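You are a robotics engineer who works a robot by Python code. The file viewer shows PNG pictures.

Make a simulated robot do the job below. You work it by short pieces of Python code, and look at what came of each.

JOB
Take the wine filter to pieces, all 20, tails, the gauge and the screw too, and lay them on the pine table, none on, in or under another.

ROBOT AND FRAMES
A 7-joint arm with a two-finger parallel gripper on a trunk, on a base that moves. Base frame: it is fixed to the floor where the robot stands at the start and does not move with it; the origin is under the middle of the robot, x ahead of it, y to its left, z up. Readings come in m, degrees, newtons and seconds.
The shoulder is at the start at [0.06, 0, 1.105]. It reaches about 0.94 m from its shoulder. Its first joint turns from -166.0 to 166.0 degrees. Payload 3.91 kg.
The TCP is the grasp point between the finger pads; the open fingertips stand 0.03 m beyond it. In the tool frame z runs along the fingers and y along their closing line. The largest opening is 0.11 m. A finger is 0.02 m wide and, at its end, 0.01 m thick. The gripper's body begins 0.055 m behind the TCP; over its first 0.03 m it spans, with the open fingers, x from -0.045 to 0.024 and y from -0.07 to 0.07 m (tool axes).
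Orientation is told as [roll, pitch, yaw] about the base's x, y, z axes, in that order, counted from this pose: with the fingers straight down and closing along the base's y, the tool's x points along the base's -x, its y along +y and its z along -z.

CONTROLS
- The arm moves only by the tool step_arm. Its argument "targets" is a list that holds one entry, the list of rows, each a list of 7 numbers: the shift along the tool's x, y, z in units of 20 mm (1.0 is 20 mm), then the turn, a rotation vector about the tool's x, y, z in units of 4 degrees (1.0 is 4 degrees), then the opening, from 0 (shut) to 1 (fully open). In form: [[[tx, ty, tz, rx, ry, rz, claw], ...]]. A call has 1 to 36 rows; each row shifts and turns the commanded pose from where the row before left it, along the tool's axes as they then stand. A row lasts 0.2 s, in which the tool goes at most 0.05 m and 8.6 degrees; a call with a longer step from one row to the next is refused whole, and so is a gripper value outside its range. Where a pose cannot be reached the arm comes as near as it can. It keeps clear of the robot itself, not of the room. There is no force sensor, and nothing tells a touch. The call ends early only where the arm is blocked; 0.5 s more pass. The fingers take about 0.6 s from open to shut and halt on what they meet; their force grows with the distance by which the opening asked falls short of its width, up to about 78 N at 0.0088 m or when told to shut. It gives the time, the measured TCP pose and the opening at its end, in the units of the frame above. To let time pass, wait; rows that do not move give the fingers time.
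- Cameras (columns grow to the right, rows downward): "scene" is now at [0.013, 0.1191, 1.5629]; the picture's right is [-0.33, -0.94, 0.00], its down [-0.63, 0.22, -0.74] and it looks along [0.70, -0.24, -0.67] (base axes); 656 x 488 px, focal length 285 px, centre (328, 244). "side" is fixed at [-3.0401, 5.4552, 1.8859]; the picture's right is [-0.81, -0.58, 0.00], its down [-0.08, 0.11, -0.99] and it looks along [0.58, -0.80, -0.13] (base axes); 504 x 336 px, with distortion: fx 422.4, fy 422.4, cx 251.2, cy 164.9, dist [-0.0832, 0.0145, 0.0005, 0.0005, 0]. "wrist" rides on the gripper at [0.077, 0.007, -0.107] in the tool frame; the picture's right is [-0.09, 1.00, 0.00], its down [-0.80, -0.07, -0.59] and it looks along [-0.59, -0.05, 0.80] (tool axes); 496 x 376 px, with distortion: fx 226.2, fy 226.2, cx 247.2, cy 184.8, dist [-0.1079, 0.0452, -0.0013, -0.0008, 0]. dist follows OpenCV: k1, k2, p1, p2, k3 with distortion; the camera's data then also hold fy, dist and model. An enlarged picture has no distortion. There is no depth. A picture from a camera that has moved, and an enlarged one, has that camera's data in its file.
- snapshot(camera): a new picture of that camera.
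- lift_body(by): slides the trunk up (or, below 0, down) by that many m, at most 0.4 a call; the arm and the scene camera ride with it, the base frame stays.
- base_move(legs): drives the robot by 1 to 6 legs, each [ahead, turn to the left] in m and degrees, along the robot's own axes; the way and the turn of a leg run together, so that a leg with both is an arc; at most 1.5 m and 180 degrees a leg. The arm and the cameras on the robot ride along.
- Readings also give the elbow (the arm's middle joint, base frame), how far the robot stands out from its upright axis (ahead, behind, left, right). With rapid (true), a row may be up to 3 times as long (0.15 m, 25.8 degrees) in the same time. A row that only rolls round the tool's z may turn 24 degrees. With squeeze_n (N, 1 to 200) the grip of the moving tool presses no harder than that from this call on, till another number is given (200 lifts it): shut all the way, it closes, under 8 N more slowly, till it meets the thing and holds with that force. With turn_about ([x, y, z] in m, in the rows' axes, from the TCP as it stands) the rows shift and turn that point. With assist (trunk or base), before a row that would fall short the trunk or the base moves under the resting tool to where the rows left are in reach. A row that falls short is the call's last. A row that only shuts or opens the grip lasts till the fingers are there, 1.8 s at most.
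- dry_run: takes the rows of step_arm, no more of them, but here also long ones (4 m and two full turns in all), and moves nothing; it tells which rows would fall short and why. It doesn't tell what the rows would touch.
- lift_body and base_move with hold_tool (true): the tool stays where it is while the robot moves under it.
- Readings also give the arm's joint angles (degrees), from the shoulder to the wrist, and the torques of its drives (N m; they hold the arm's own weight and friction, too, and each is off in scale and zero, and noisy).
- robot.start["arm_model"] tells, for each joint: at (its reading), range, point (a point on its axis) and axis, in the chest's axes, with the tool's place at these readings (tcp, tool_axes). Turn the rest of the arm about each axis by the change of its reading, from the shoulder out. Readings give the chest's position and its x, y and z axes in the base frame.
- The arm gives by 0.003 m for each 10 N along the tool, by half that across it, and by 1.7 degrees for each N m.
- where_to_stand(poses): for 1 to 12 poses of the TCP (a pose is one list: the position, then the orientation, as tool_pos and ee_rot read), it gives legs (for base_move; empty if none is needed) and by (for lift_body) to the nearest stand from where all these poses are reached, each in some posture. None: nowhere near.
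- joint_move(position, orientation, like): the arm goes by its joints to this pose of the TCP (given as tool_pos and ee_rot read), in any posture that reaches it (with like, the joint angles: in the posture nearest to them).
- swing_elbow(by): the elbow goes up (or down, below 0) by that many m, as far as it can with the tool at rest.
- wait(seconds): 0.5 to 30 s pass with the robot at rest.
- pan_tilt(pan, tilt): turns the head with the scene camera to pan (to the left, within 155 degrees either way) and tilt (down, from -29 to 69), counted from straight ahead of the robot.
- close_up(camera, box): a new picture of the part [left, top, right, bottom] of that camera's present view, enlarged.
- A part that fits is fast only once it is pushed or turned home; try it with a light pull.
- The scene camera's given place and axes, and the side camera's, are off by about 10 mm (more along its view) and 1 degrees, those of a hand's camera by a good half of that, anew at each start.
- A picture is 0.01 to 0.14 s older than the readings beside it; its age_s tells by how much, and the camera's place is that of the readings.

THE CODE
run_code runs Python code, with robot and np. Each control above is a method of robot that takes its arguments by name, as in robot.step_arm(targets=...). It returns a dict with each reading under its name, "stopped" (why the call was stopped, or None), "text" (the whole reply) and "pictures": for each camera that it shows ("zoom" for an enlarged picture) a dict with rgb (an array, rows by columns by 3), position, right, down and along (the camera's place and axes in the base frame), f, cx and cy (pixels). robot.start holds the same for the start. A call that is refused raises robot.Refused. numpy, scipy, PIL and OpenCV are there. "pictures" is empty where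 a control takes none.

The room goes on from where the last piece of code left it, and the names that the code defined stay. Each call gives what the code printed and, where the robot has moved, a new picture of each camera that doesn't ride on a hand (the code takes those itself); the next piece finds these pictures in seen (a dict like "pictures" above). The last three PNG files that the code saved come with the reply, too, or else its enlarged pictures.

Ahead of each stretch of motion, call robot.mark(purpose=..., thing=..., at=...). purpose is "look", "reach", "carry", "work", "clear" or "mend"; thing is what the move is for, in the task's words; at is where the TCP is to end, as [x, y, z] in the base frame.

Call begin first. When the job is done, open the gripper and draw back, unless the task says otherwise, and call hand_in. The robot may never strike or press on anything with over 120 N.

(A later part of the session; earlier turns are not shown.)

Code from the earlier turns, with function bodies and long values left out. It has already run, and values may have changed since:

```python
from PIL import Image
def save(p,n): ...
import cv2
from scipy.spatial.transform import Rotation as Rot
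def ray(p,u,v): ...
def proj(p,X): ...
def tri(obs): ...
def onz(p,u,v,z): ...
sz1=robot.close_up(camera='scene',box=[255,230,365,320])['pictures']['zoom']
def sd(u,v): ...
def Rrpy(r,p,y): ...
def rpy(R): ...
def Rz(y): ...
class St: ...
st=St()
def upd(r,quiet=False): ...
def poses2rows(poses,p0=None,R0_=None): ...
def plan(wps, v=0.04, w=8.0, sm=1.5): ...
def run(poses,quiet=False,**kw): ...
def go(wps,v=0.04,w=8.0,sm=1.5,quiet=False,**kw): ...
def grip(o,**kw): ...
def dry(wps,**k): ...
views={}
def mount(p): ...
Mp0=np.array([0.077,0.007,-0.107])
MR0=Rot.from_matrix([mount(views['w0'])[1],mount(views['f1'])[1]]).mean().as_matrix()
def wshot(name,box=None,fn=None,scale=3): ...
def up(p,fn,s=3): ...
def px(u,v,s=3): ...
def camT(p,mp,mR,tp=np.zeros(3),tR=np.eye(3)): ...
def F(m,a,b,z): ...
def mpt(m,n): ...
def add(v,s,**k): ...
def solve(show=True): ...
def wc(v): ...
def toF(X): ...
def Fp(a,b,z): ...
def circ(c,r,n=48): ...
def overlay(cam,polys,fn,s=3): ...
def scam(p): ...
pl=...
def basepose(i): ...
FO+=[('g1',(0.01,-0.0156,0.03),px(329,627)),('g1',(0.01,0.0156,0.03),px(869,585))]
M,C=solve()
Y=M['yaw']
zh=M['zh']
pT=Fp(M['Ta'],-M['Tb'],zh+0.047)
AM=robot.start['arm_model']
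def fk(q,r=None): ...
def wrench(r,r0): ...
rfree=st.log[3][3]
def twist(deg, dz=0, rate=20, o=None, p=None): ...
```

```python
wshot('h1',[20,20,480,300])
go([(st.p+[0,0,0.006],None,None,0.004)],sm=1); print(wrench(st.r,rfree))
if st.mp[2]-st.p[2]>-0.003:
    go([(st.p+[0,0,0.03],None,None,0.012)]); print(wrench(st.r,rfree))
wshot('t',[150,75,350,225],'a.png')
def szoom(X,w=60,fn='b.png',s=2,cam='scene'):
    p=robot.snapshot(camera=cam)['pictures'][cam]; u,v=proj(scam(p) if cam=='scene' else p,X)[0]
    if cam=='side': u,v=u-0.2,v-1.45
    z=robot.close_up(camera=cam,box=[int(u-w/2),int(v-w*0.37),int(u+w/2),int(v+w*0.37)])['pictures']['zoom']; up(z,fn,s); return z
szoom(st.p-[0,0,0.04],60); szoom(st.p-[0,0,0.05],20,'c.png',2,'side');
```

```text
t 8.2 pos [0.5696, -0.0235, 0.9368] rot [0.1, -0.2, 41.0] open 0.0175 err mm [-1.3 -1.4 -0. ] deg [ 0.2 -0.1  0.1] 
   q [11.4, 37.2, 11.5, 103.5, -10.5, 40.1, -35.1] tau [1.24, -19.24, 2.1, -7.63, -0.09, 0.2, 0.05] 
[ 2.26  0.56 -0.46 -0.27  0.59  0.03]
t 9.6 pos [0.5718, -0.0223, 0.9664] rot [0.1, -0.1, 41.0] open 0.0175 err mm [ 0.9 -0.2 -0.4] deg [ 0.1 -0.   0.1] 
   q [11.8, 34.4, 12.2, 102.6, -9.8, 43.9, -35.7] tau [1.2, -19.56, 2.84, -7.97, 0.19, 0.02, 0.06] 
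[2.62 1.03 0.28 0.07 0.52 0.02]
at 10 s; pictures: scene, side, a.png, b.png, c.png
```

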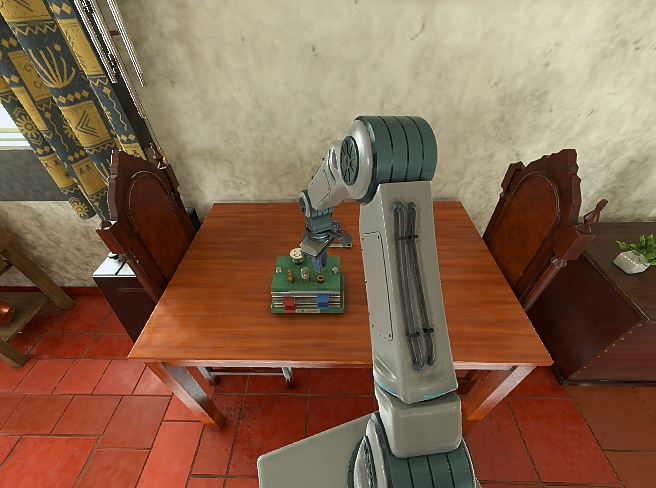

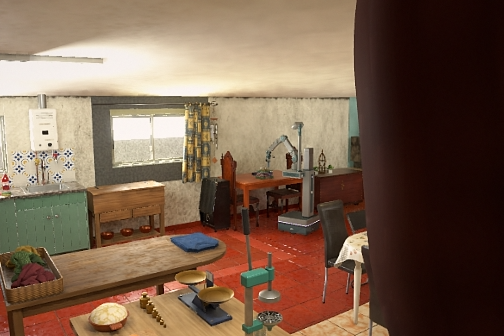

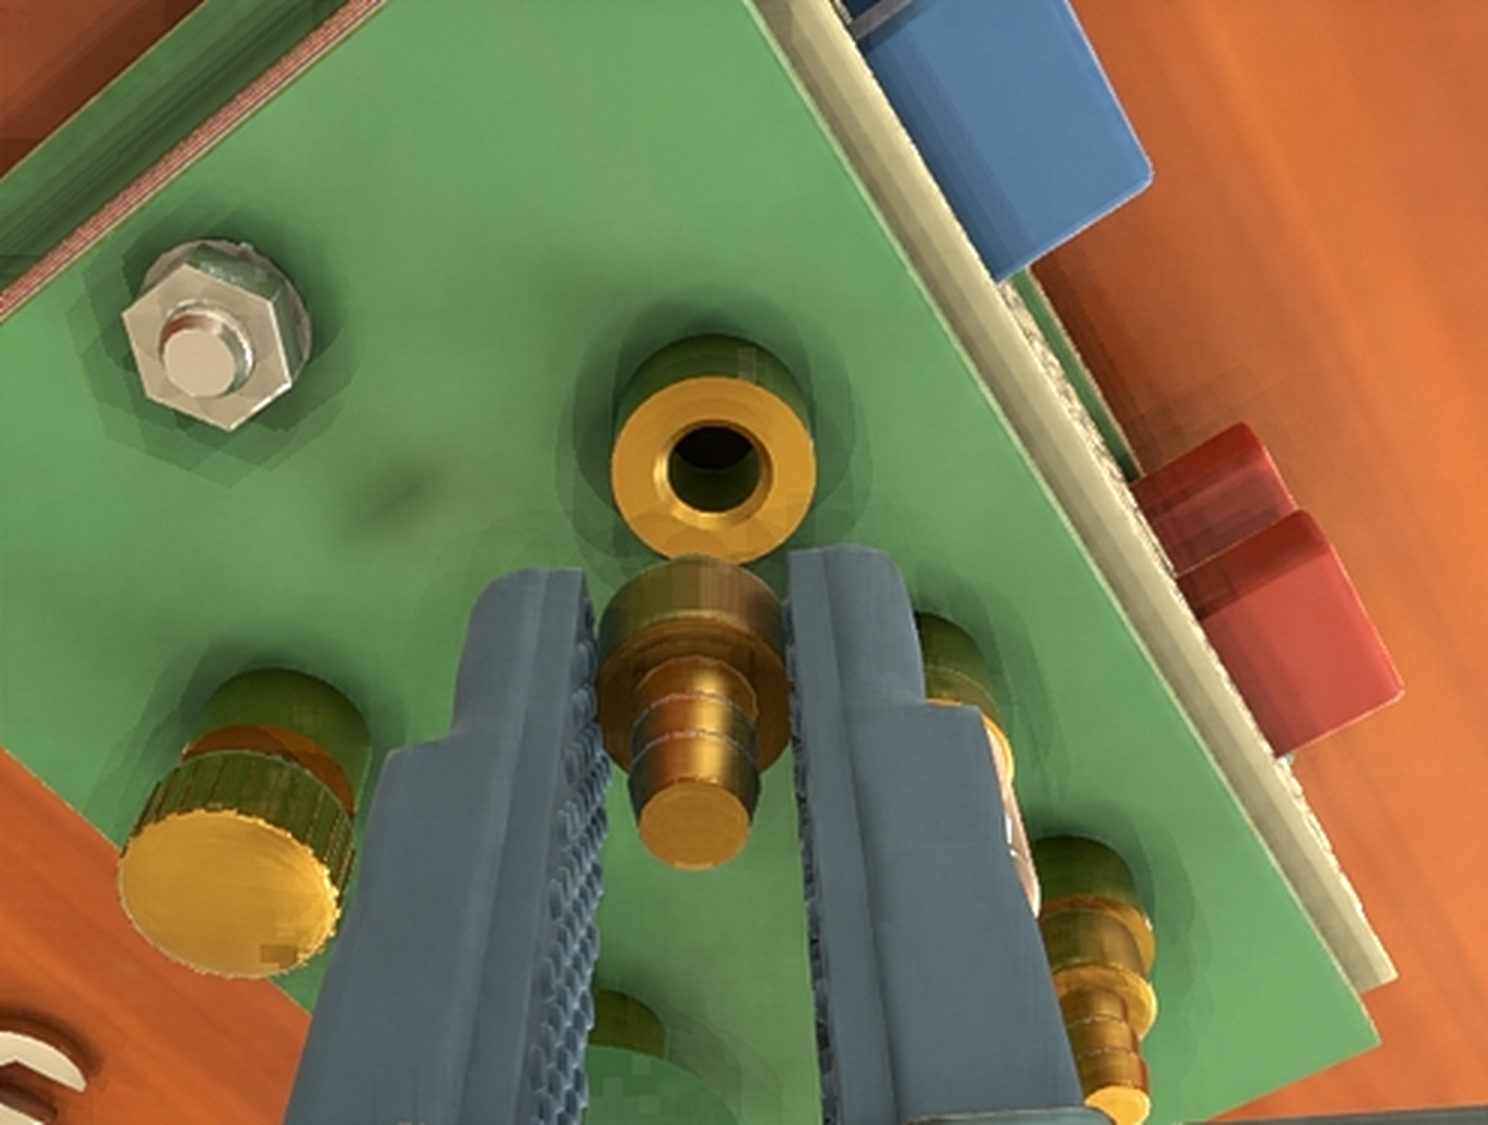

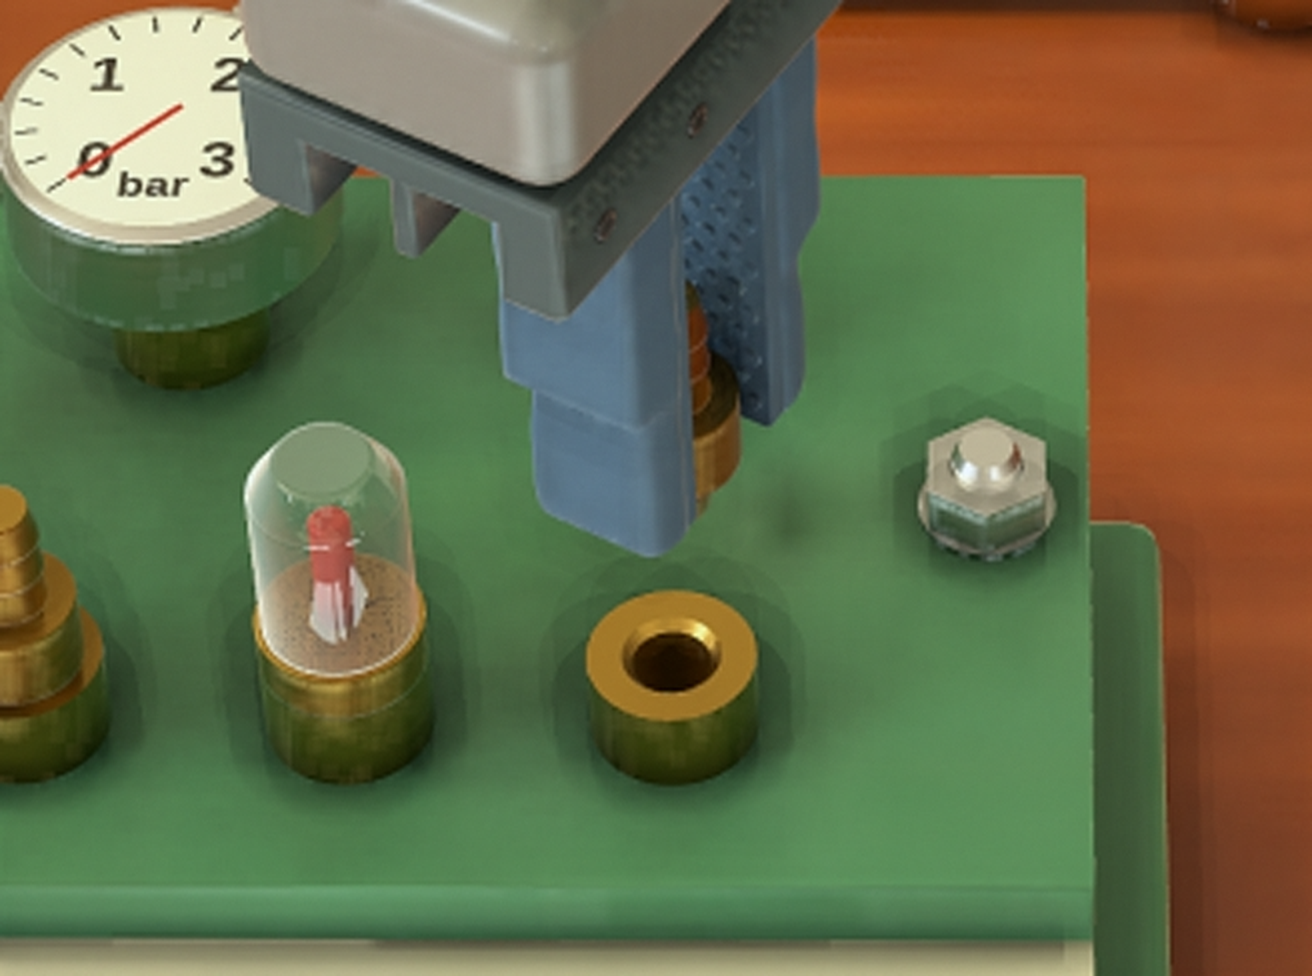

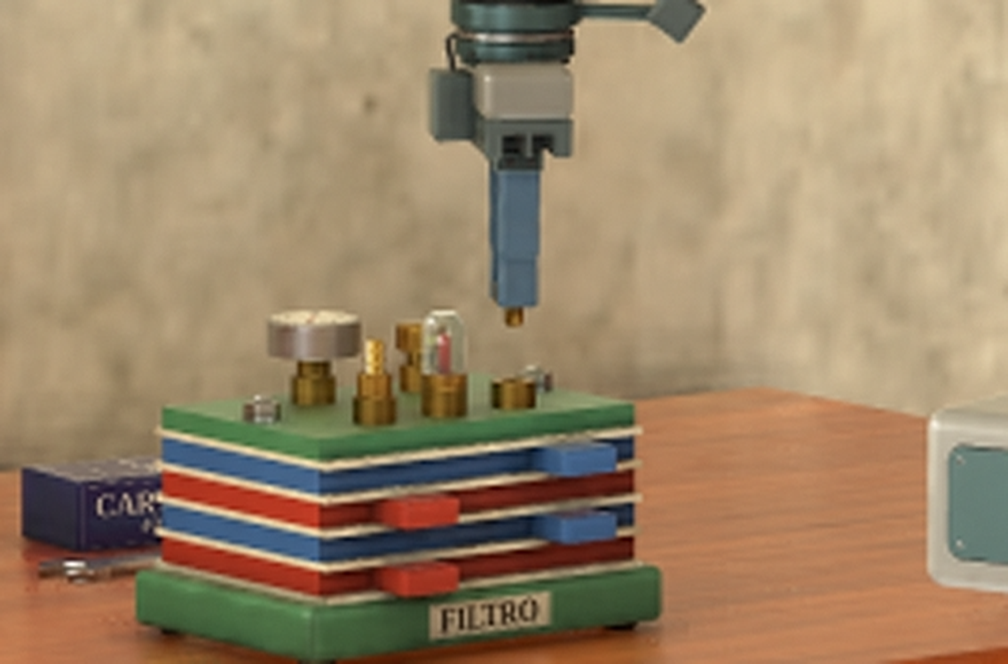

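```python
wshot('h2',[0,0,496,300])
def warp(cam,z,ar,br,res=0.001):
    a=np.arange(ar[1],ar[0],-res);b=np.arange(br[1],br[0],-res);A,B=np.meshgrid(a,b,indexing='ij')
    X=Fp(0,0,z)+A.reshape(-1,1)*(Fp(1,0,0)-Fp(0,0,0))+B.reshape(-1,1)*(Fp(0,1,0)-Fp(0,0,0)); uv=proj(cam,X).astype(np.float32)
    return cv2.remap(cam['rgb'],uv[:,0].reshape(A.shape),uv[:,1].reshape(A.shape),cv2.INTER_LINEAR)
def hp(im): g=im.astype(np.float32).sum(2); return (cv2.GaussianBlur(g,(0,0),1.5)-cv2.GaussianBlur(g,(0,0),8))[15:-15,15:-15]
for v1,v2,ar,br in [('f0','f1',(-0.21,0.05),(-0.26,-0.16)),('f0','g1f',(-0.17,0.05),(-0.26,-0.17)),('f0','h2',(-0.2,-0.02),(-0.24,-0.15))]:
    zs=np.arange(0.735,0.775,0.001); sc=[np.corrcoef(hp(warp(wc(v1),z,ar,br)).ravel(),hp(warp(wc(v2),z,ar,br)).ravel())[0,1] for z in zs]; print(v1,v2,zs[np.argmax(sc)],max(sc))
Ss=scam(seen['scene'])
for uv in [(128,357),(553,364),(214,203),(461,201)]: print(toF(onz(Ss,*uv,0.755)))
print('shoulder',toF([0.06,0,1.1]))
Image.fromarray(warp(scam(robot.start['pictures']['scene']),0.755,(-0.3,0.65),(-0.8,0.6))).save('a.png')
for uv in [(272,80),(558,80)]: print('spanner',toF(onz(scam(sz1),*uv,0.76)))
```

```text
f0 f1 0.77 0.2859807940524622
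f0 g1f 0.752 0.21036653232845084
f0 h2 0.744 0.11855506358323684
[-0.2274  0.5207  0.755 ]
[-0.2355 -0.6991  0.755 ]
[0.5669 0.5174 0.755 ]
[ 0.5709 -0.7024  0.755 ]
shoulder [-0.5295 -0.1912  1.1   ]
spanner [0.2528 0.0577 0.76  ]
spanner [ 0.2522 -0.1596  0.76  ]
at 10 s; pictures: a.png
```

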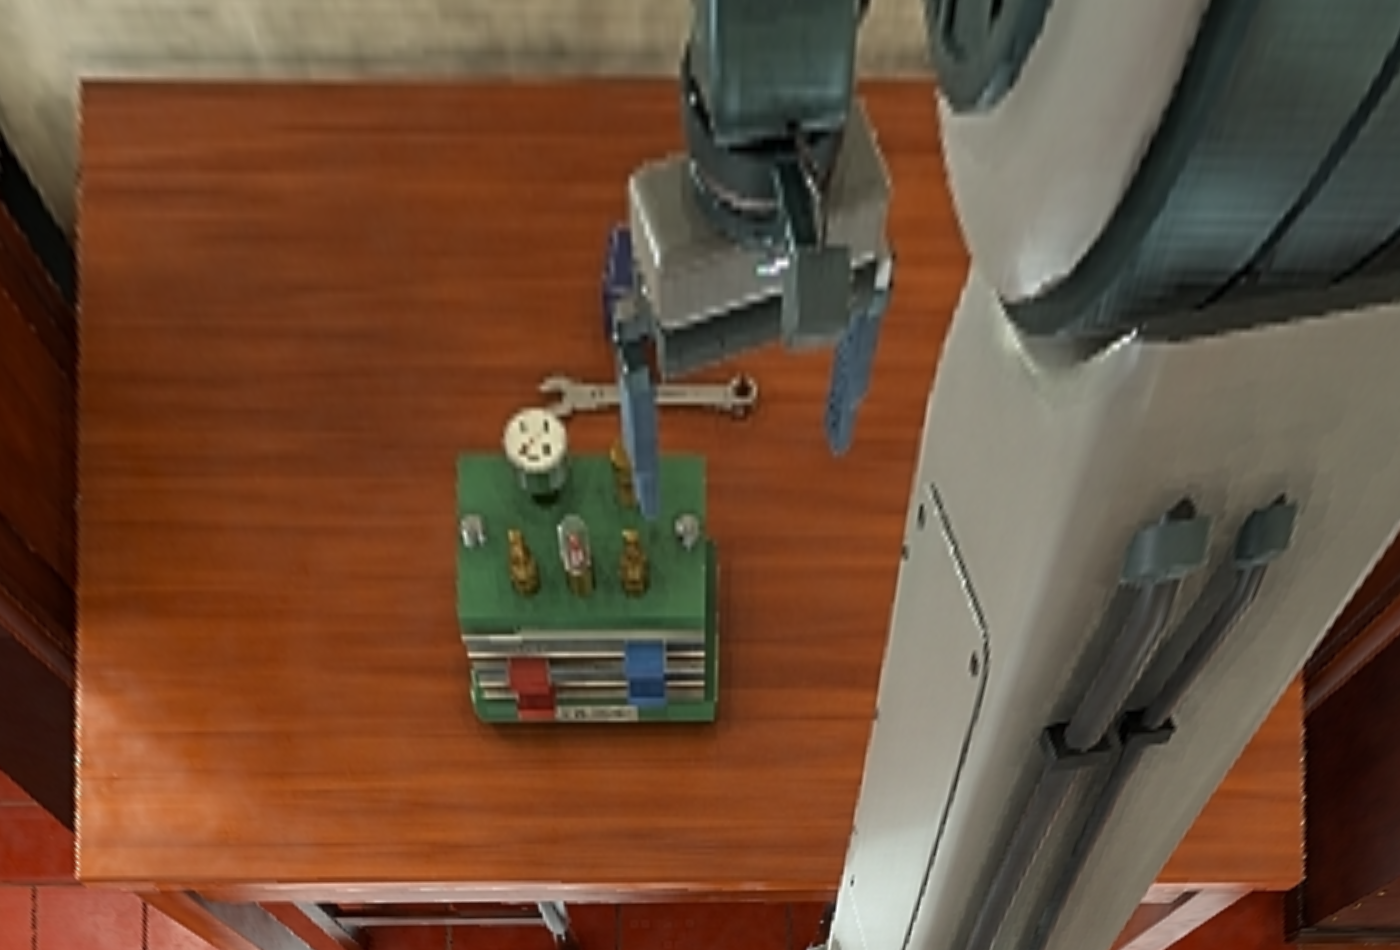

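```python
ZT=0.756
pp=Fp(-0.18,0.20,ZT+0.042)
robot.mark(purpose='carry',thing='right tail',at=list(pp))
go([(Fp(-0.10,-0.02,0.985),None,None),(Fp(-0.18,0.18,0.95),Rz(Y+20),None),(pp+[0,0,0.05],Rz(Y+15),None),(pp+[0,0,0.005],None,None,0.02)])
r0=st.r
go([(pp-[0,0,0.001],None,None,0.004)],sm=1); print(wrench(st.r,r0))
wshot('t',[170,85,330,205],'a.png'); szoom(st.p-[0,0,0.03],50);szoom(st.p-[0,0,0.02],20,'c.png',2,'side');
```

```text
t 12.8 pos [0.5174, 0.2546, 0.8028] rot [0.2, -0.3, -3.9] open 0.0175 err mm [-0.6 -1.1 -0.2] deg [ 0.2 -0.3  0.2] 
   q [-28.1, 53.4, 1.2, 99.2, -2.0, 27.0, 34.6] tau [0.95, -22.1, 1.83, -6.07, 0.17, 0.03, 0.04] 
t 13.4 pos [0.5176, 0.2551, 0.802] rot [0.2, -0.4, -4.1] open 0.0175 err mm [-0.4 -0.6  5. ] deg [ 0.2 -0.4 -0. ] 
   q [-28.3, 53.7, 1.1, 99.1, -2.1, 26.9, 34.7] tau [0.1, -16.63, 2.55, -5.34, 0.32, -0.34, 0.06] 
[  2.88   3.43 -11.95  -0.28   0.4   -0.02]
at 13 s; pictures: scene, side, a.png, b.png, c.png
```

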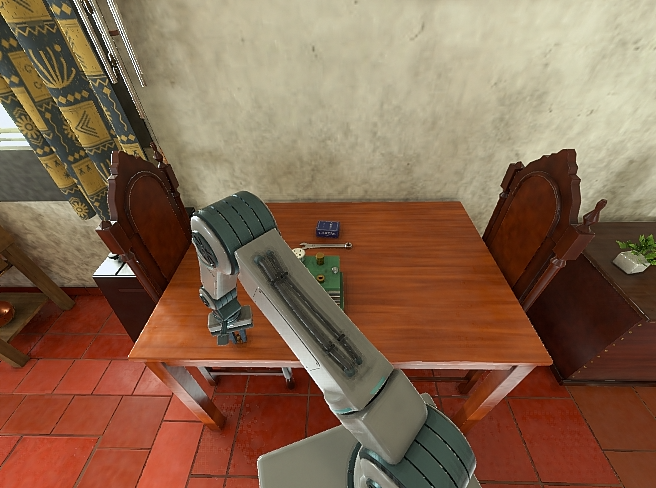

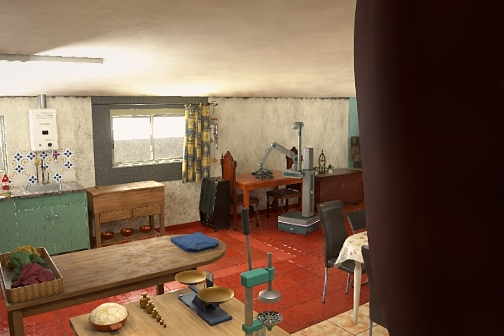

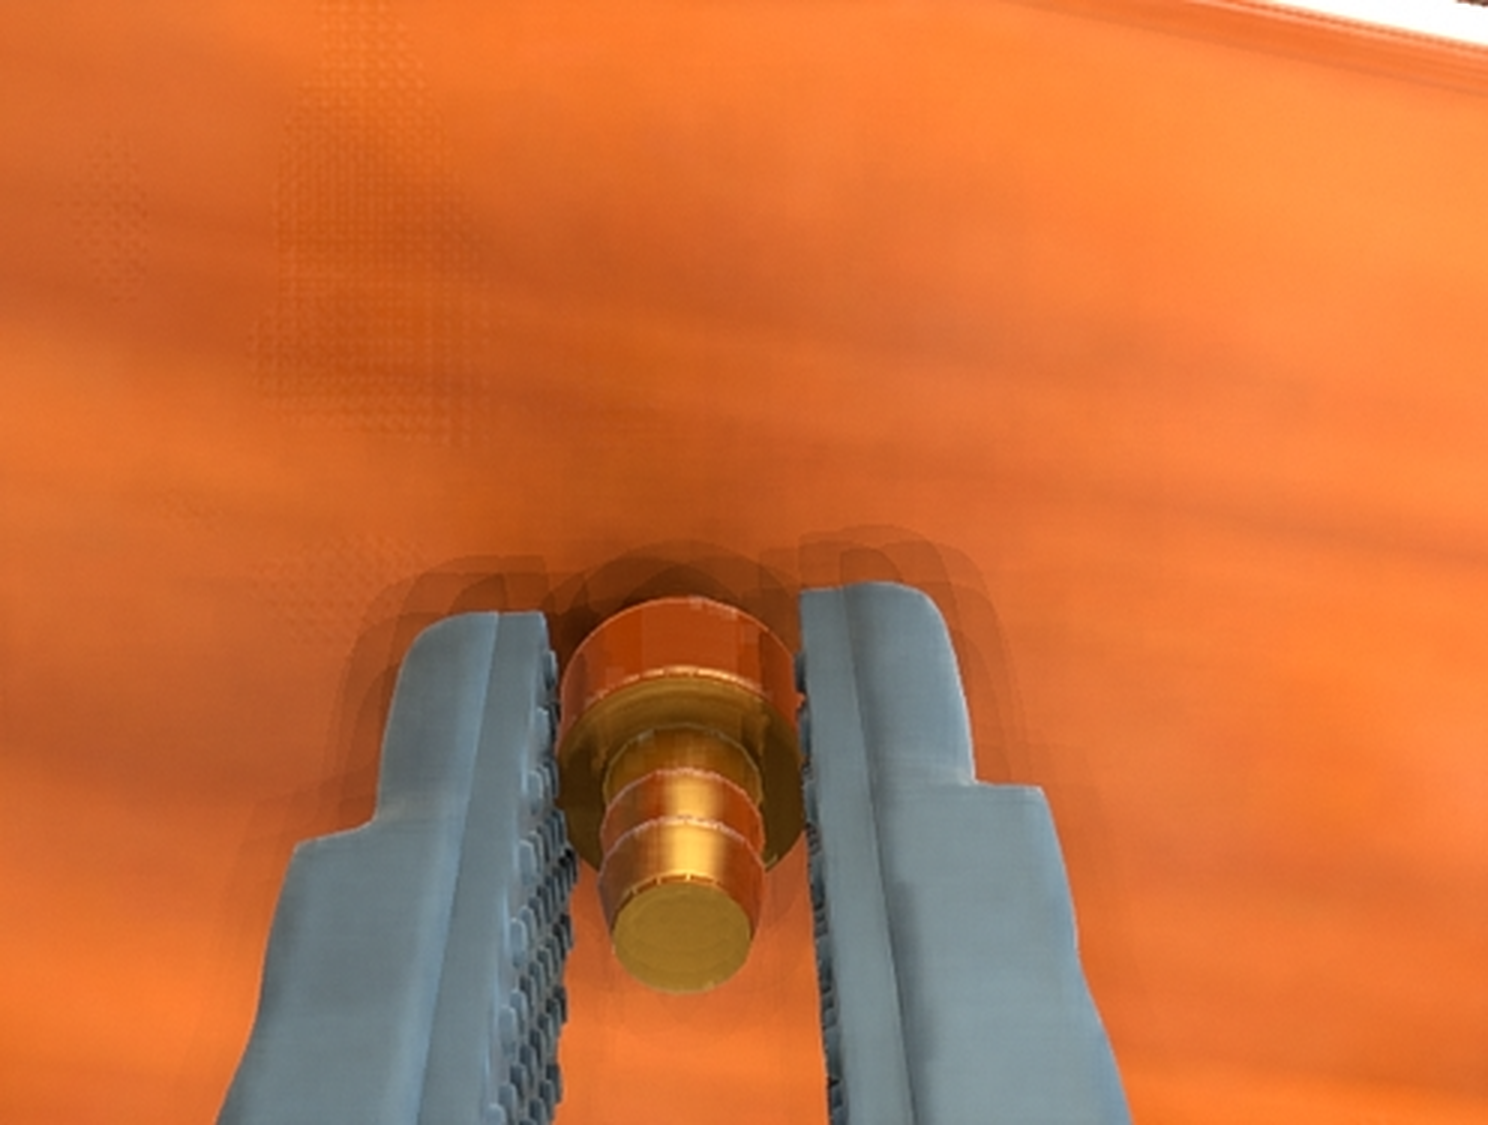

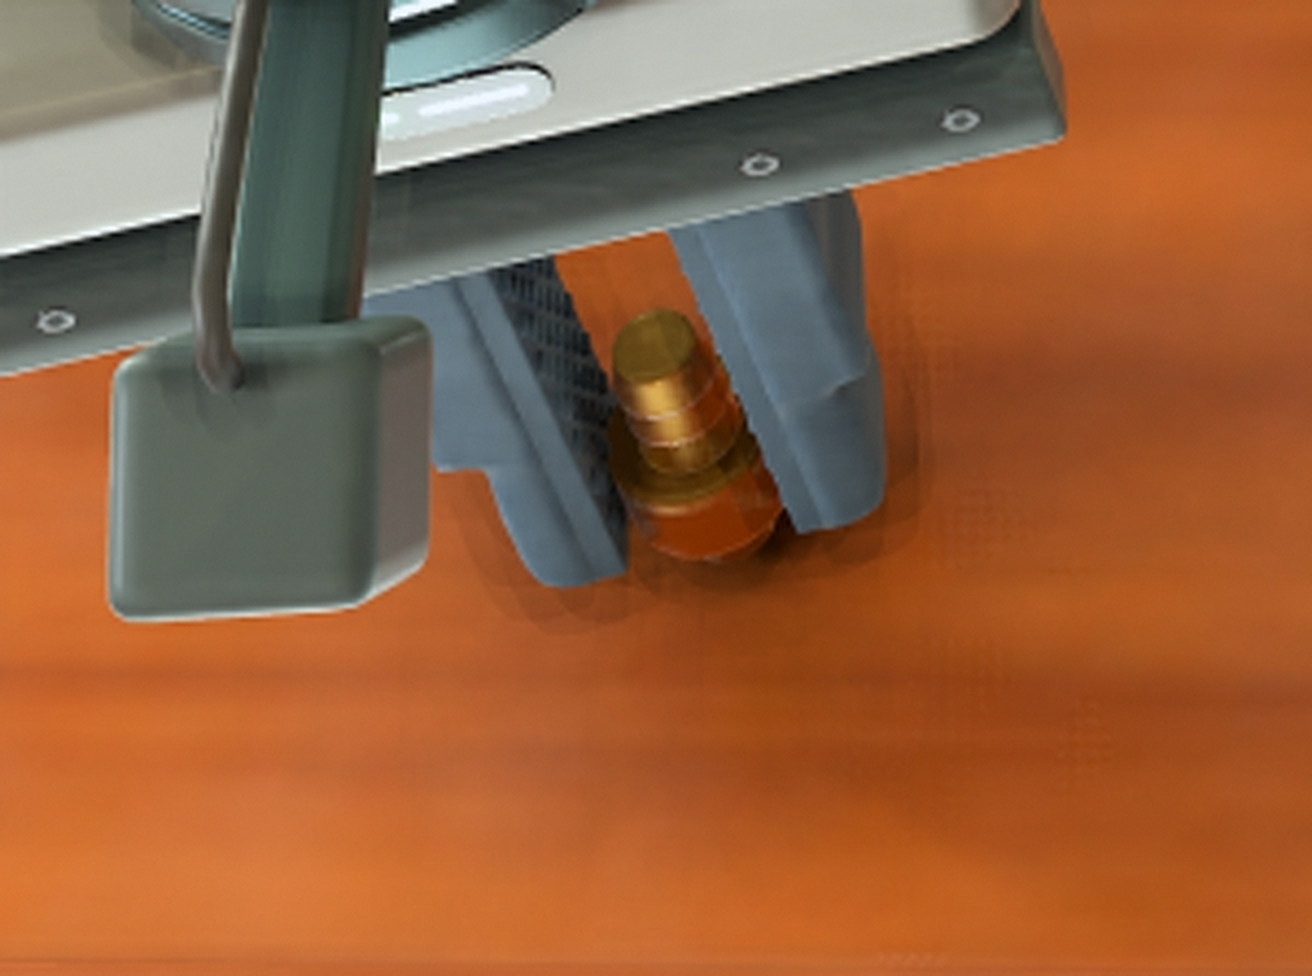

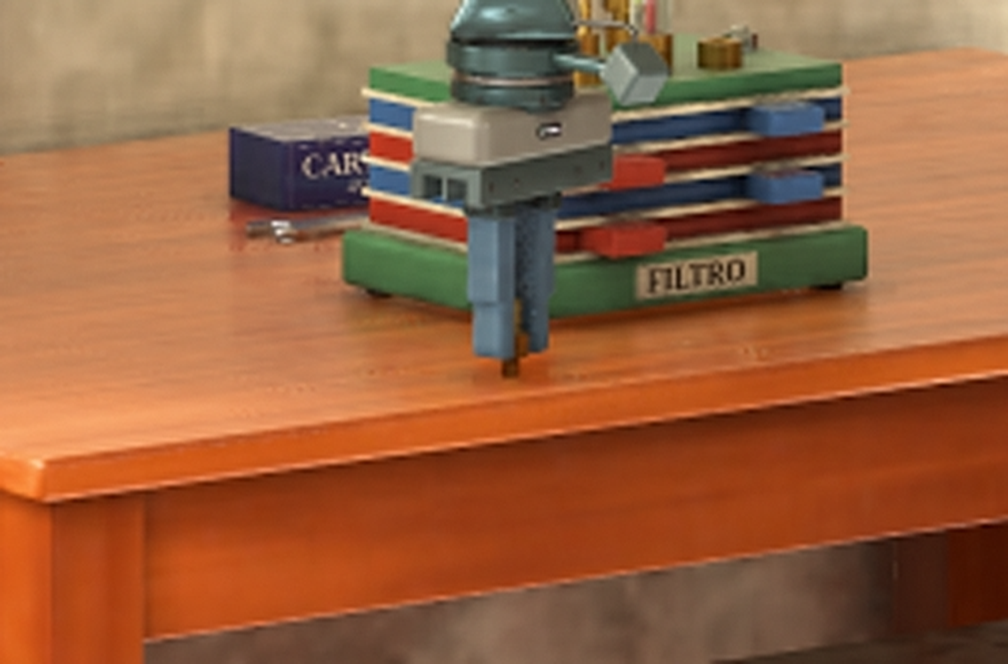

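```python
ZT=0.760
robot.mark(purpose='clear',thing='right tail',at=list(st.p+[0,0,0.06]))
p=st.p.copy(); p[2]=0.8015
run([(p,st.R,0),(p,st.R,0),(p,st.R,0.021),(p,st.R,0.025),(p,st.R,0.029)])
pT=Fp(M['Ta'],M['Tb'],zh+0.047)
robot.mark(purpose='reach',thing='left tail',at=list(pT))
go([(p+[0,0,0.06],None,None,0.03),(Fp(-0.15,0.17,0.96),Rz(Y+5),None),(pT+[0,0,0.055],Rz(Y-10),None),(pT+[0,0,0.033],None,None,0.02)])
pl=[]
for b in(M['Tb'],-M['Tb']):
    pl+=[circ(Fp(M['Ta'],b,zh),0.012),circ(Fp(M['Ta'],b,zh+0.014),0.012),circ(Fp(M['Ta'],b,M['zt']),0.0046)]
pl+=[circ(Fp(M['Ta'],0,zh+0.022),0.012),circ(Fp(M['Va'],M['Vb'],M['zv']),0.013),circ(Fp(M['Ga'],M['Gb'],M['zg']),0.025)]+[circ(Fp(0,b,M['zs']),0.0037) for b in (M['Sb'],-M['Sb'])]
wshot('i1',[130,85,360,245]); overlay(wc('i1'),pl,'a.png'); szoom(Fp(-0.18,0.2,0.78),50);
```

```text
t 14.6 pos [0.5161, 0.256, 0.802] rot [-0.1, -0.1, -3.8] open 0.0294 err mm [-1.9  0.3  0.5] deg [-0.1 -0.1  0.3] 
   q [-28.5, 53.6, 1.0, 99.1, -2.0, 27.3, 34.8] tau [1.56, -21.59, 1.53, -6.29, 0.11, -0.02, 0.01] 
t 17.4 pos [0.6022, 0.0636, 0.958] rot [0.1, 0.1, -29.0] open 0.0294 err mm [ 1.4 -0.3 -1.8] deg [0.1 0.  0.1] 
   q [-10.3, 38.8, -5.2, 95.1, 4.7, 46.2, 31.9] tau [0.88, -20.58, 0.99, -7.93, 0.06, 0.0, 0.08]
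at 17 s; pictures: scene, side, a.png, b.png
```

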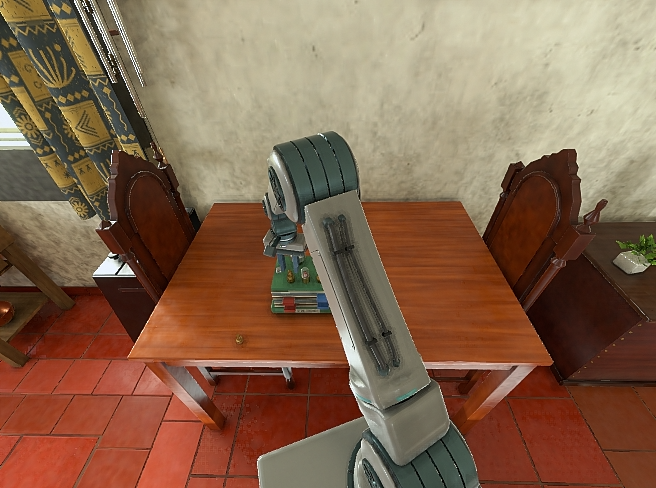

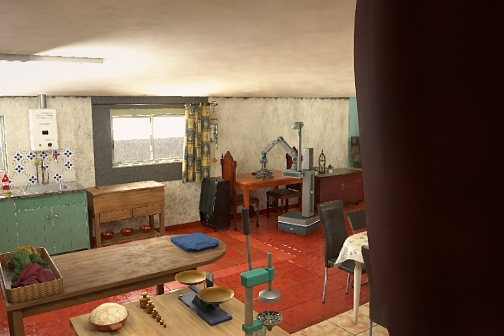

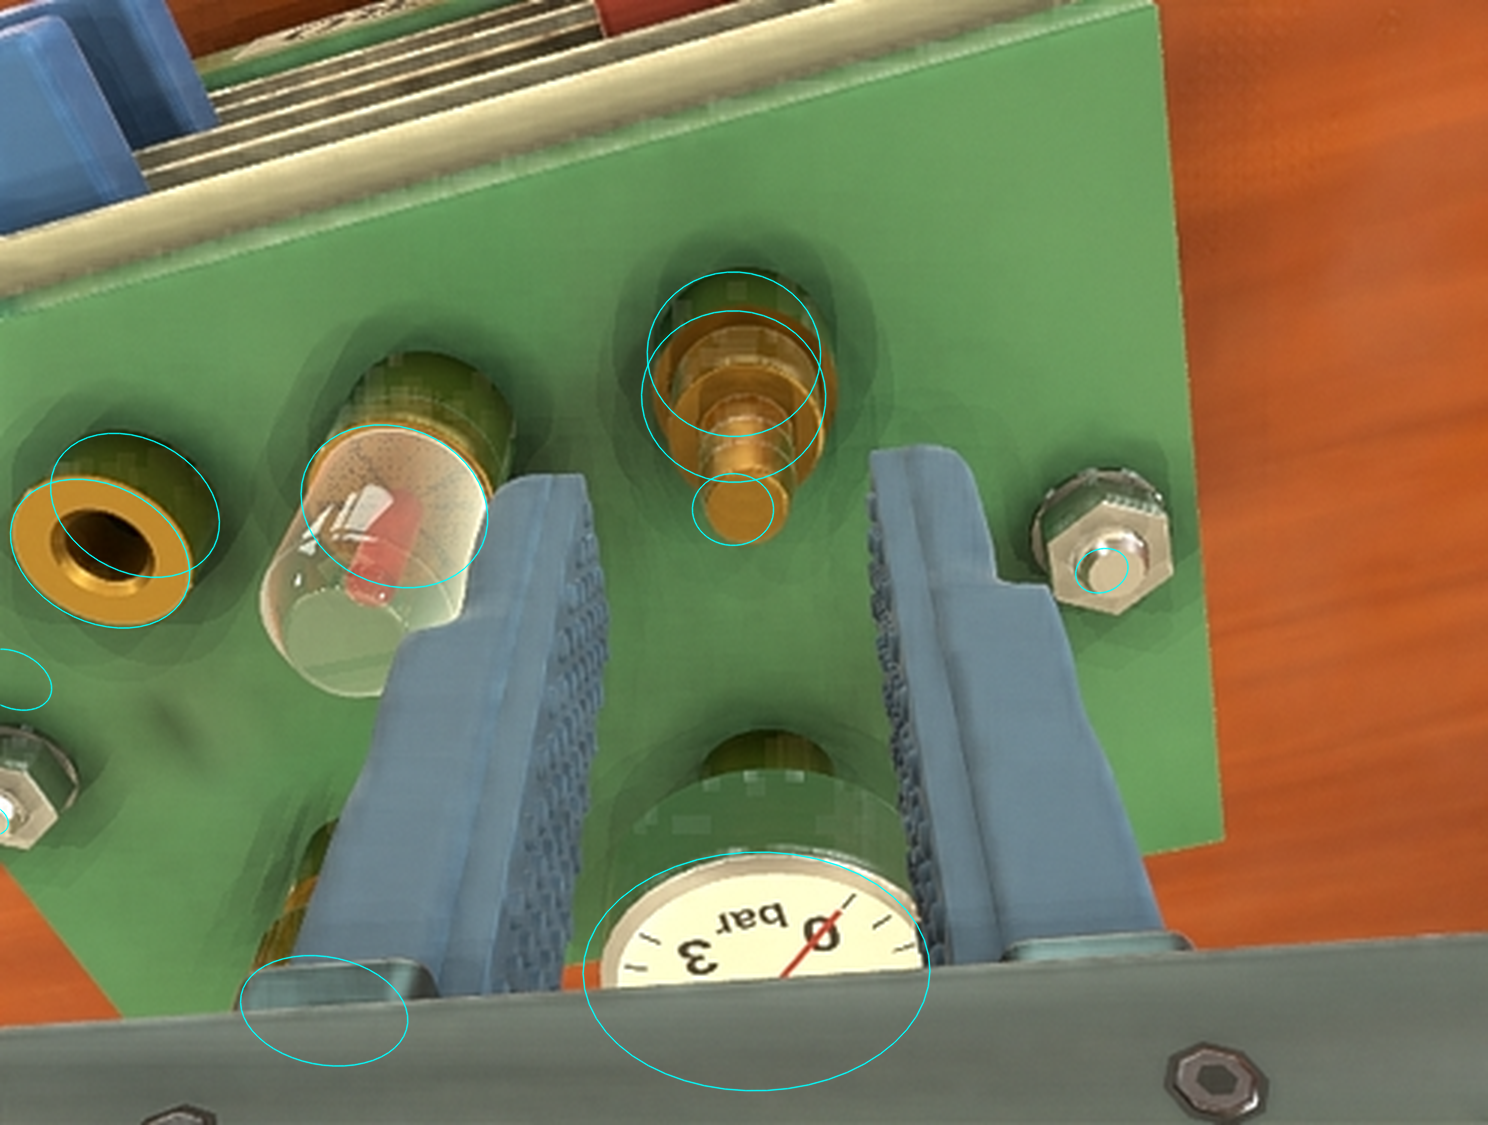

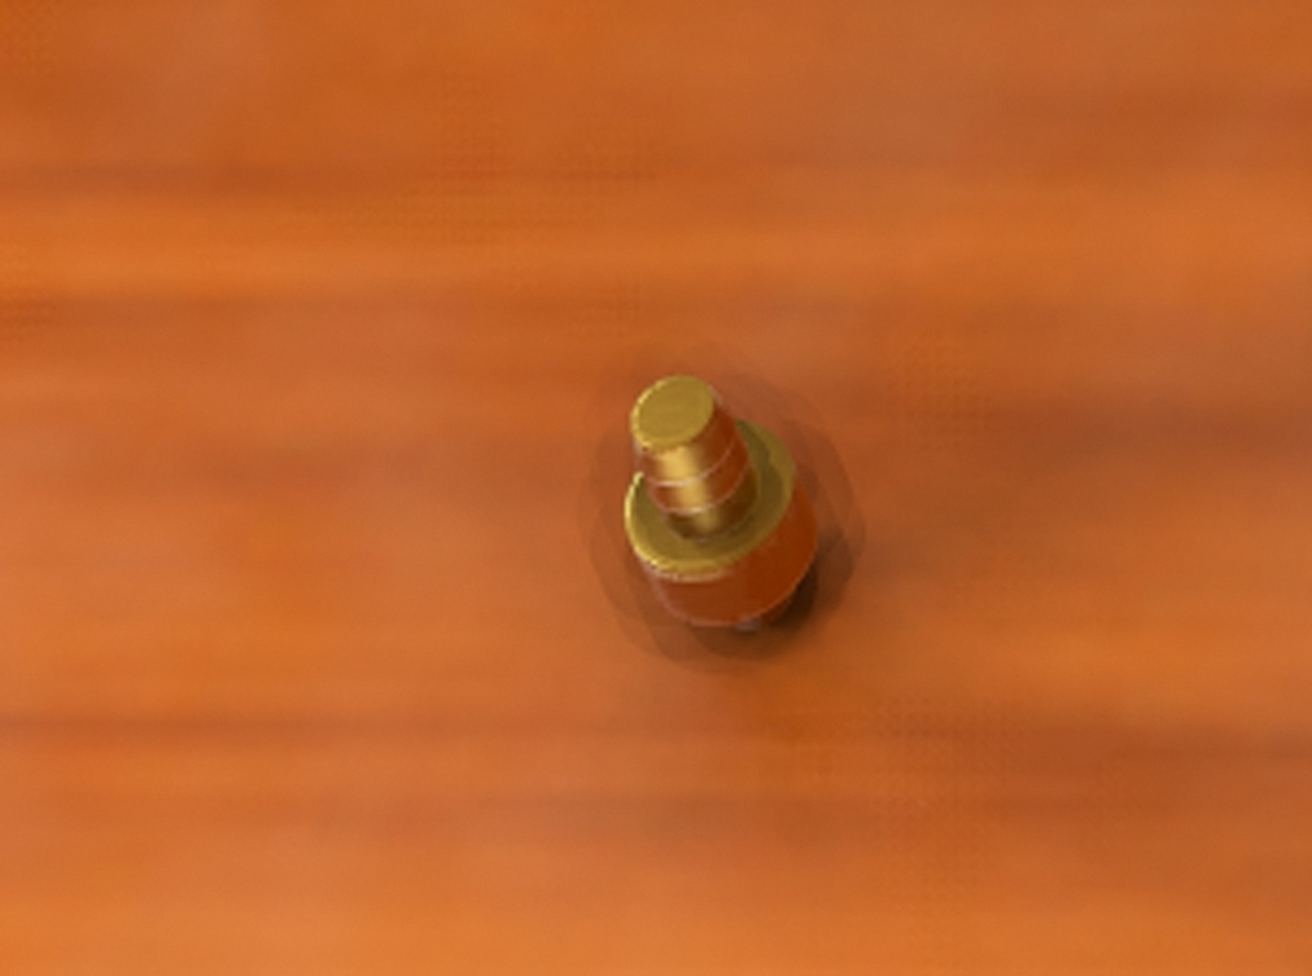

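```python
def reloc(v,apply=True,**k):
    c=wc(v); d=[onz(c,*px(*uv),mpt(M,n)[2])-mpt(M,n) for n,uv in k.items()]; print((np.array(d)*1000).round(1)); d=np.mean(d,0)
    if apply: M['x']+=d[0]; M['y']+=d[1]
reloc('i1',tailL=(745,508),studL=(1106,568),hFL=(1224,838))
pT=Fp(M['Ta'],M['Tb'],zh+0.047)
go([(pT+[0,0,0.025],None,None,0.02),(pT,None,None,0.02)]); rfree=st.r
grip(0,squeeze_n=40); print(wrench(st.r,rfree))
robot.mark(purpose='work',thing='left tail',at=list(pT+[0,0,0.008]))
run(twist(60,dz=0.006,rate=15)); print(wrench(st.r,rfree))
```

```text
[[0.6 1.3 0. ]
 [0.  0.7 0. ]
 [1.4 1.6 0. ]]
t 18.5 pos [0.6016, 0.0656, 0.9267] rot [0.2, 0.0, -29.0] open 0.0294 err mm [ 0.2  0.5 -0.1] deg [ 0.2 -0.1  0.1] 
   q [-10.3, 41.8, -4.9, 95.8, 5.1, 42.6, 31.9] tau [1.61, -20.58, 1.24, -7.72, 0.21, 0.01, -0.01] 
t 19.6 pos [0.6017, 0.0659, 0.9265] rot [0.2, 0.0, -29.0] open 0.0172 err mm [ 0.3  0.8 -0.3] deg [ 0.2 -0.1  0.1] 
   q [-10.3, 41.8, -4.9, 95.8, 5.1, 42.5, 31.8] tau [2.63, -20.94, 0.64, -7.15, 0.0, 0.17, -0.01] 
[-2.37 -1.9   0.88  0.11 -0.34  0.  ]
t 21.0 pos [0.603, 0.0666, 0.9338] rot [0.2, 0.0, 31.1] open 0.0172 err mm [1.6 1.5 1. ] deg [0.2 0.1 0.2] 
   q [0.3, 41.6, 10.0, 95.4, -9.2, 43.9, -17.3] tau [2.57, -20.41, 1.42, -8.56, -0.38, -0.04, 0.04] 
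[ 3.48 -0.12 -0.4  -0.68  0.48 -0.03]
at 21 s; pictures: scene, side
```

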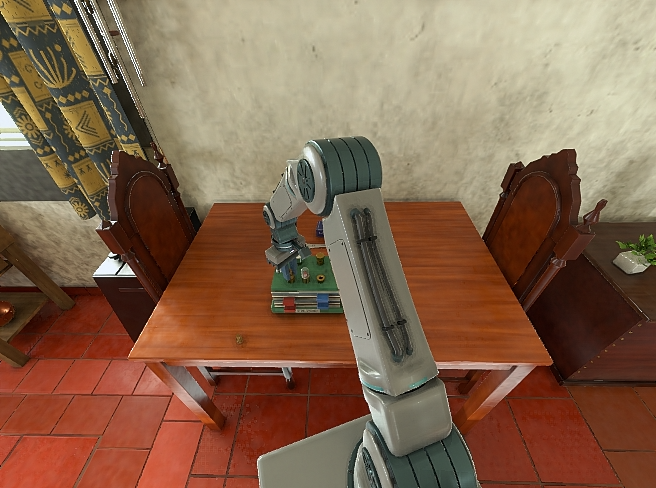

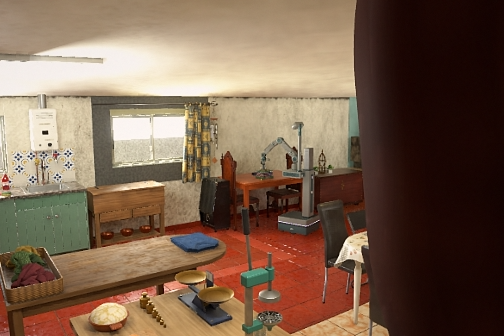

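```python
def setdown(thing,pp,via,yaw,w,tol=0.0015):
    robot.mark(purpose='carry',thing=thing,at=list(pp))
    go(via+[(pp+[0,0,0.05],Rz(yaw),None),(pp+[0,0,0.008],None,None,0.025),(pp,None,None,0.006)])
def release(thing,w,extra=0.012):
    robot.mark(purpose='clear',thing=thing,at=list(st.p+[0,0,0.06]))
    run([(st.p,st.R,w+0.004),(st.p,st.R,w+0.008),(st.p,st.R,w+extra)],quiet=True)
pp=Fp(-0.125,0.20,0.8012)
setdown('left tail',pp,[(st.p+[0,0,0.04],None,None,0.02),(Fp(-0.125,0.20,0.96),Rz(Y+15),None)],Y+15,0.0175)
release('left tail',0.0175)
pG=Fp(M['Ta'],0,zh+0.0465)
robot.mark(purpose='reach',thing='sight glass',at=list(pG))
go([(st.p+[0,0,0.06],None,None,0.03),(Fp(-0.12,0.19,0.97),Rz(Y+5),0.036),(pG+[0,0,0.065],Rz(Y-10),None),(pG+[0,0,0.045],None,None,0.02)])
def marks():
    pl=[circ(Fp(M['Ta'],b,zh+0.014),0.012) for b in(M['Tb'],0,-M['Tb'])]
    return pl+[circ(Fp(M['Va'],M['Vb'],M['zv']),0.013),circ(Fp(M['Ga'],M['Gb'],M['zg']),0.025)]+[circ(Fp(0,b,M['zs']),0.0037) for b in (M['Sb'],-M['Sb'])]
wshot('j1',[130,85,360,245]); overlay(wc('j1'),marks(),'a.png',2); szoom(Fp(-0.12,0.2,0.78),90,s=1);
```

```text
t 24.2 pos [0.572, 0.2379, 0.8035] rot [-0.3, 0.1, -3.8] open 0.0172 err mm [ 1.3 -1.   2.3] deg [-0.3  0.1  0.3] 
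   q [-24.1, 57.1, 1.2, 89.5, -2.1, 33.5, 30.4] tau [1.62, -21.5, 2.13, -6.76, 0.26, -0.07, -0.02] 
t 28.2 pos [0.5881, 0.0197, 0.9734] rot [0.2, -0.2, -29.2] open 0.0353 err mm [ 1.6 -2.2  2.1] deg [ 0.1 -0.3 -0.1] 
   q [-5.1, 35.2, -4.1, 98.9, 3.4, 45.8, 28.5] tau [0.88, -19.51, 0.94, -8.35, 0.08, 0.04, 0.07]
at 28 s; pictures: scene, side, a.png, b.png
```

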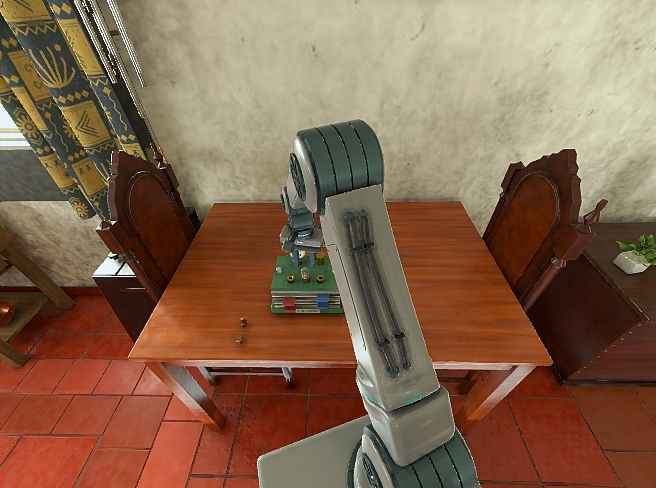

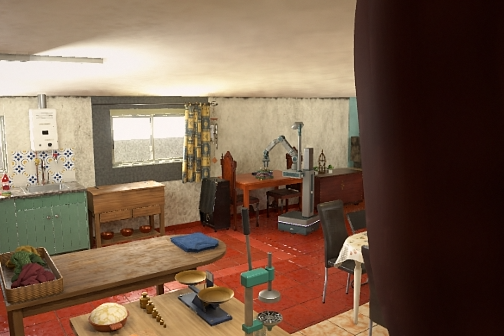

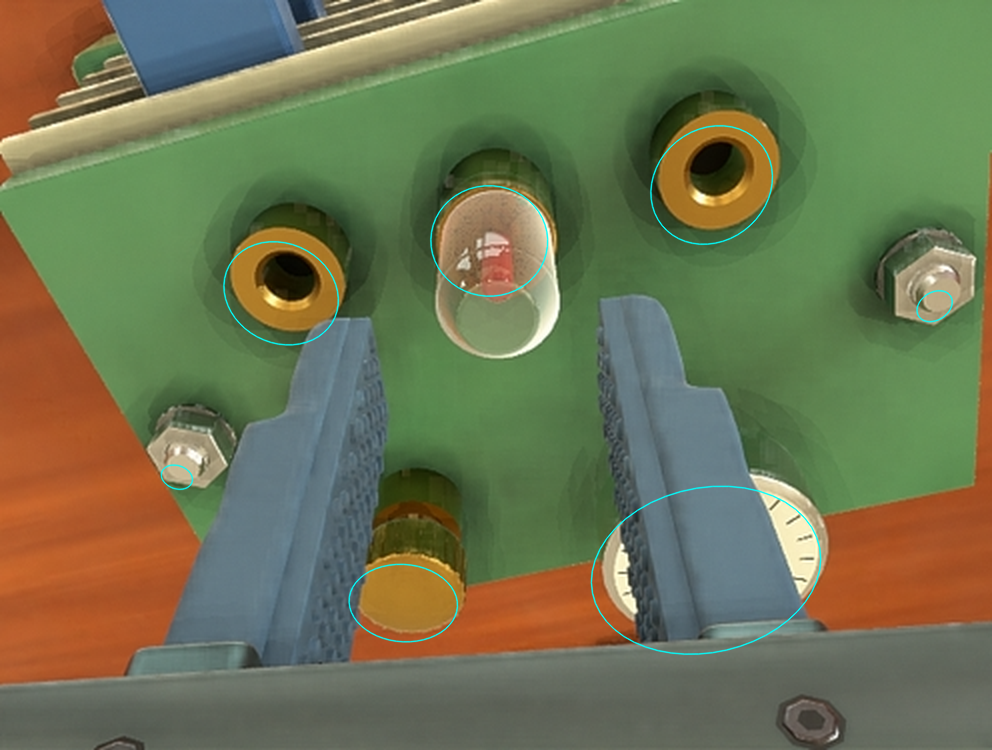

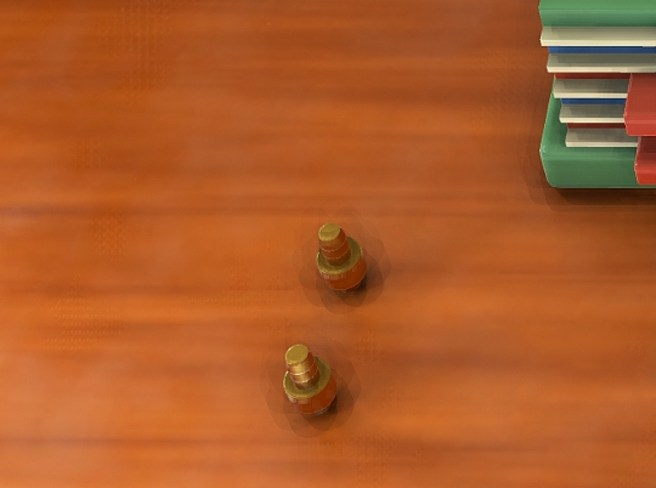

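```python
cp={v['id']:v for v in views.values() if 'tp' in v}
for i,(t,p,R,r) in enumerate(st.log):
    f,fR,_,_=fk(r['joint angles']); A=np.array(r['chest axes']).T; f=A@f+r['chest position']
    s=''
    if i in cp:
        v=cp[i]; Rc=np.c_[v['right'],v['down'],v['along']]@MR0.T; s=((v['position']-Rc@Mp0-p)*1000).round(1),np.degrees(Rot.from_matrix(Rc@R.T).as_rotvec()).round(2)
    print(i,t,((np.array(r['tool_pos'])-p)*1000).round(1),((f-p)*1000).round(1),s,r['chest position'],r['robot x, y, heading'])
```

```text
0 0.0 [0. 0. 0.] [-0.9  1.  -0.9] (array([-0.9, -1.9, -1.2]), array([ 0.02, -0.01,  0.02])) [-0.0012, 0.0022, 1.1043] [-0.0009, -0.0022, -0.0]
1 1.4 [0.3 1.8 1. ] [-1.   3.6  0.1] (array([ 0.4,  2.7, -0.6]), array([ 0.08, -0.02, -0.12])) [-0.001, 0.002, 1.1043] [-0.0009, -0.0022, -0.0]
2 2.5 [1.5 1.8 0. ] [-0.2  3.2 -1.1] (array([ 0.1,  2.4, -0.3]), array([ 0.07, -0.1 ,  0.16])) [-0.0011, 0.0022, 1.1044] [-0.0009, -0.0022, -0.0]
3 3.8 [-1.1  2.9 -0.8] [-2.6  3.  -1.1]  [-0.0011, 0.0023, 1.1043] [-0.0009, -0.0022, -0.0]
4 4.9 [-0.8  2.1 -1. ] [-2.1  4.2 -1.1]  [-0.001, 0.0024, 1.1043] [-0.0009, -0.0022, -0.0]
5 5.8 [-0.7  2.  -5. ] [-2.1  3.7 -5.5]  [-0.0007, 0.0027, 1.1042] [-0.0009, -0.0022, -0.0]
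6 7.4 [-1.1 -0.1 -0.8] [-1.3  2.4 -1.3] (array([ 1. ,  0.4, -1.7]), array([0.2 , 0.22, 0.1 ])) [-0.0012, 0.0027, 1.1043] [-0.0009, -0.0022, -0.0]
7 8.2 [-1.3 -1.4 -0. ] [-1.3  0.2  0.3]  [-0.0011, 0.0021, 1.1044] [-0.0009, -0.0022, -0.0]
8 9.6 [ 0.9 -0.2 -0.4] [-0.5  1.3 -0.5] (array([ 0.3,  0.1, -1.4]), array([ 0.06, -0.19,  0.11])) [-0.0011, 0.0022, 1.1043] [-0.0009, -0.0022, -0.0]
9 12.8 [-0.6 -1.1 -0.2] [-1.1  0.5 -0.7]  [-0.001, 0.0023, 1.1043] [-0.0009, -0.0022, -0.0]
10 13.4 [-0.4 -0.6  5. ] [-2.3  0.5  3.7] (array([-0.3, -1.2,  4.1]), array([ 0.05, -0.49,  0.15])) [-0.0017, 0.0018, 1.1046] [-0.0009, -0.0022, -0.0]
11 14.6 [-1.9  0.3  0.5] [-3.3  1.5 -0.6]  [-0.0013, 0.0024, 1.1043] [-0.0009, -0.0022, -0.0]
12 17.4 [ 1.4 -0.3 -1.8] [ 0.6  1.4 -2.4] (array([ 1.5, -0.1, -3. ]), array([ 0.02, -0.16,  0.2 ])) [-0.0011, 0.0023, 1.1043] [-0.0009, -0.0022, -0.0]
13 18.5 [ 0.2  0.5 -0.1] [-1.2  2.2 -1.3]  [-0.0012, 0.0022, 1.1043] [-0.0009, -0.0022, -0.0]
14 19.6 [ 0.3  0.8 -0.3] [-0.8  2.4 -1.4]  [-0.0011, 0.0023, 1.1043] [-0.0009, -0.0022, -0.0]
15 21.0 [1.6 1.5 1. ] [-0.7  2.9 -0. ]  [-0.0016, 0.0023, 1.1046] [-0.0009, -0.0022, -0.0]
16 24.2 [ 1.3 -1.   2.3] [-0.8  0.1  1.8]  [-0.0014, 0.0022, 1.1044] [-0.0009, -0.0022, -0.0]
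17 25.1 [ 0.  -0.7  1.3] [-1.5  0.9  0.5]  [-0.0011, 0.0023, 1.1043] [-0.0009, -0.0022, -0.0]
18 28.2 [ 1.6 -2.2  2.1] [ 0.3 -0.4  1.4] (array([ 1.1, -1.4,  1. ]), array([ 0.11, -0.2 ,  0.  ])) [-0.001, 0.0022, 1.1048] [-0.0009, -0.0022, -0.0]
at 28 s; pictures: none, as the robot has not moved
```

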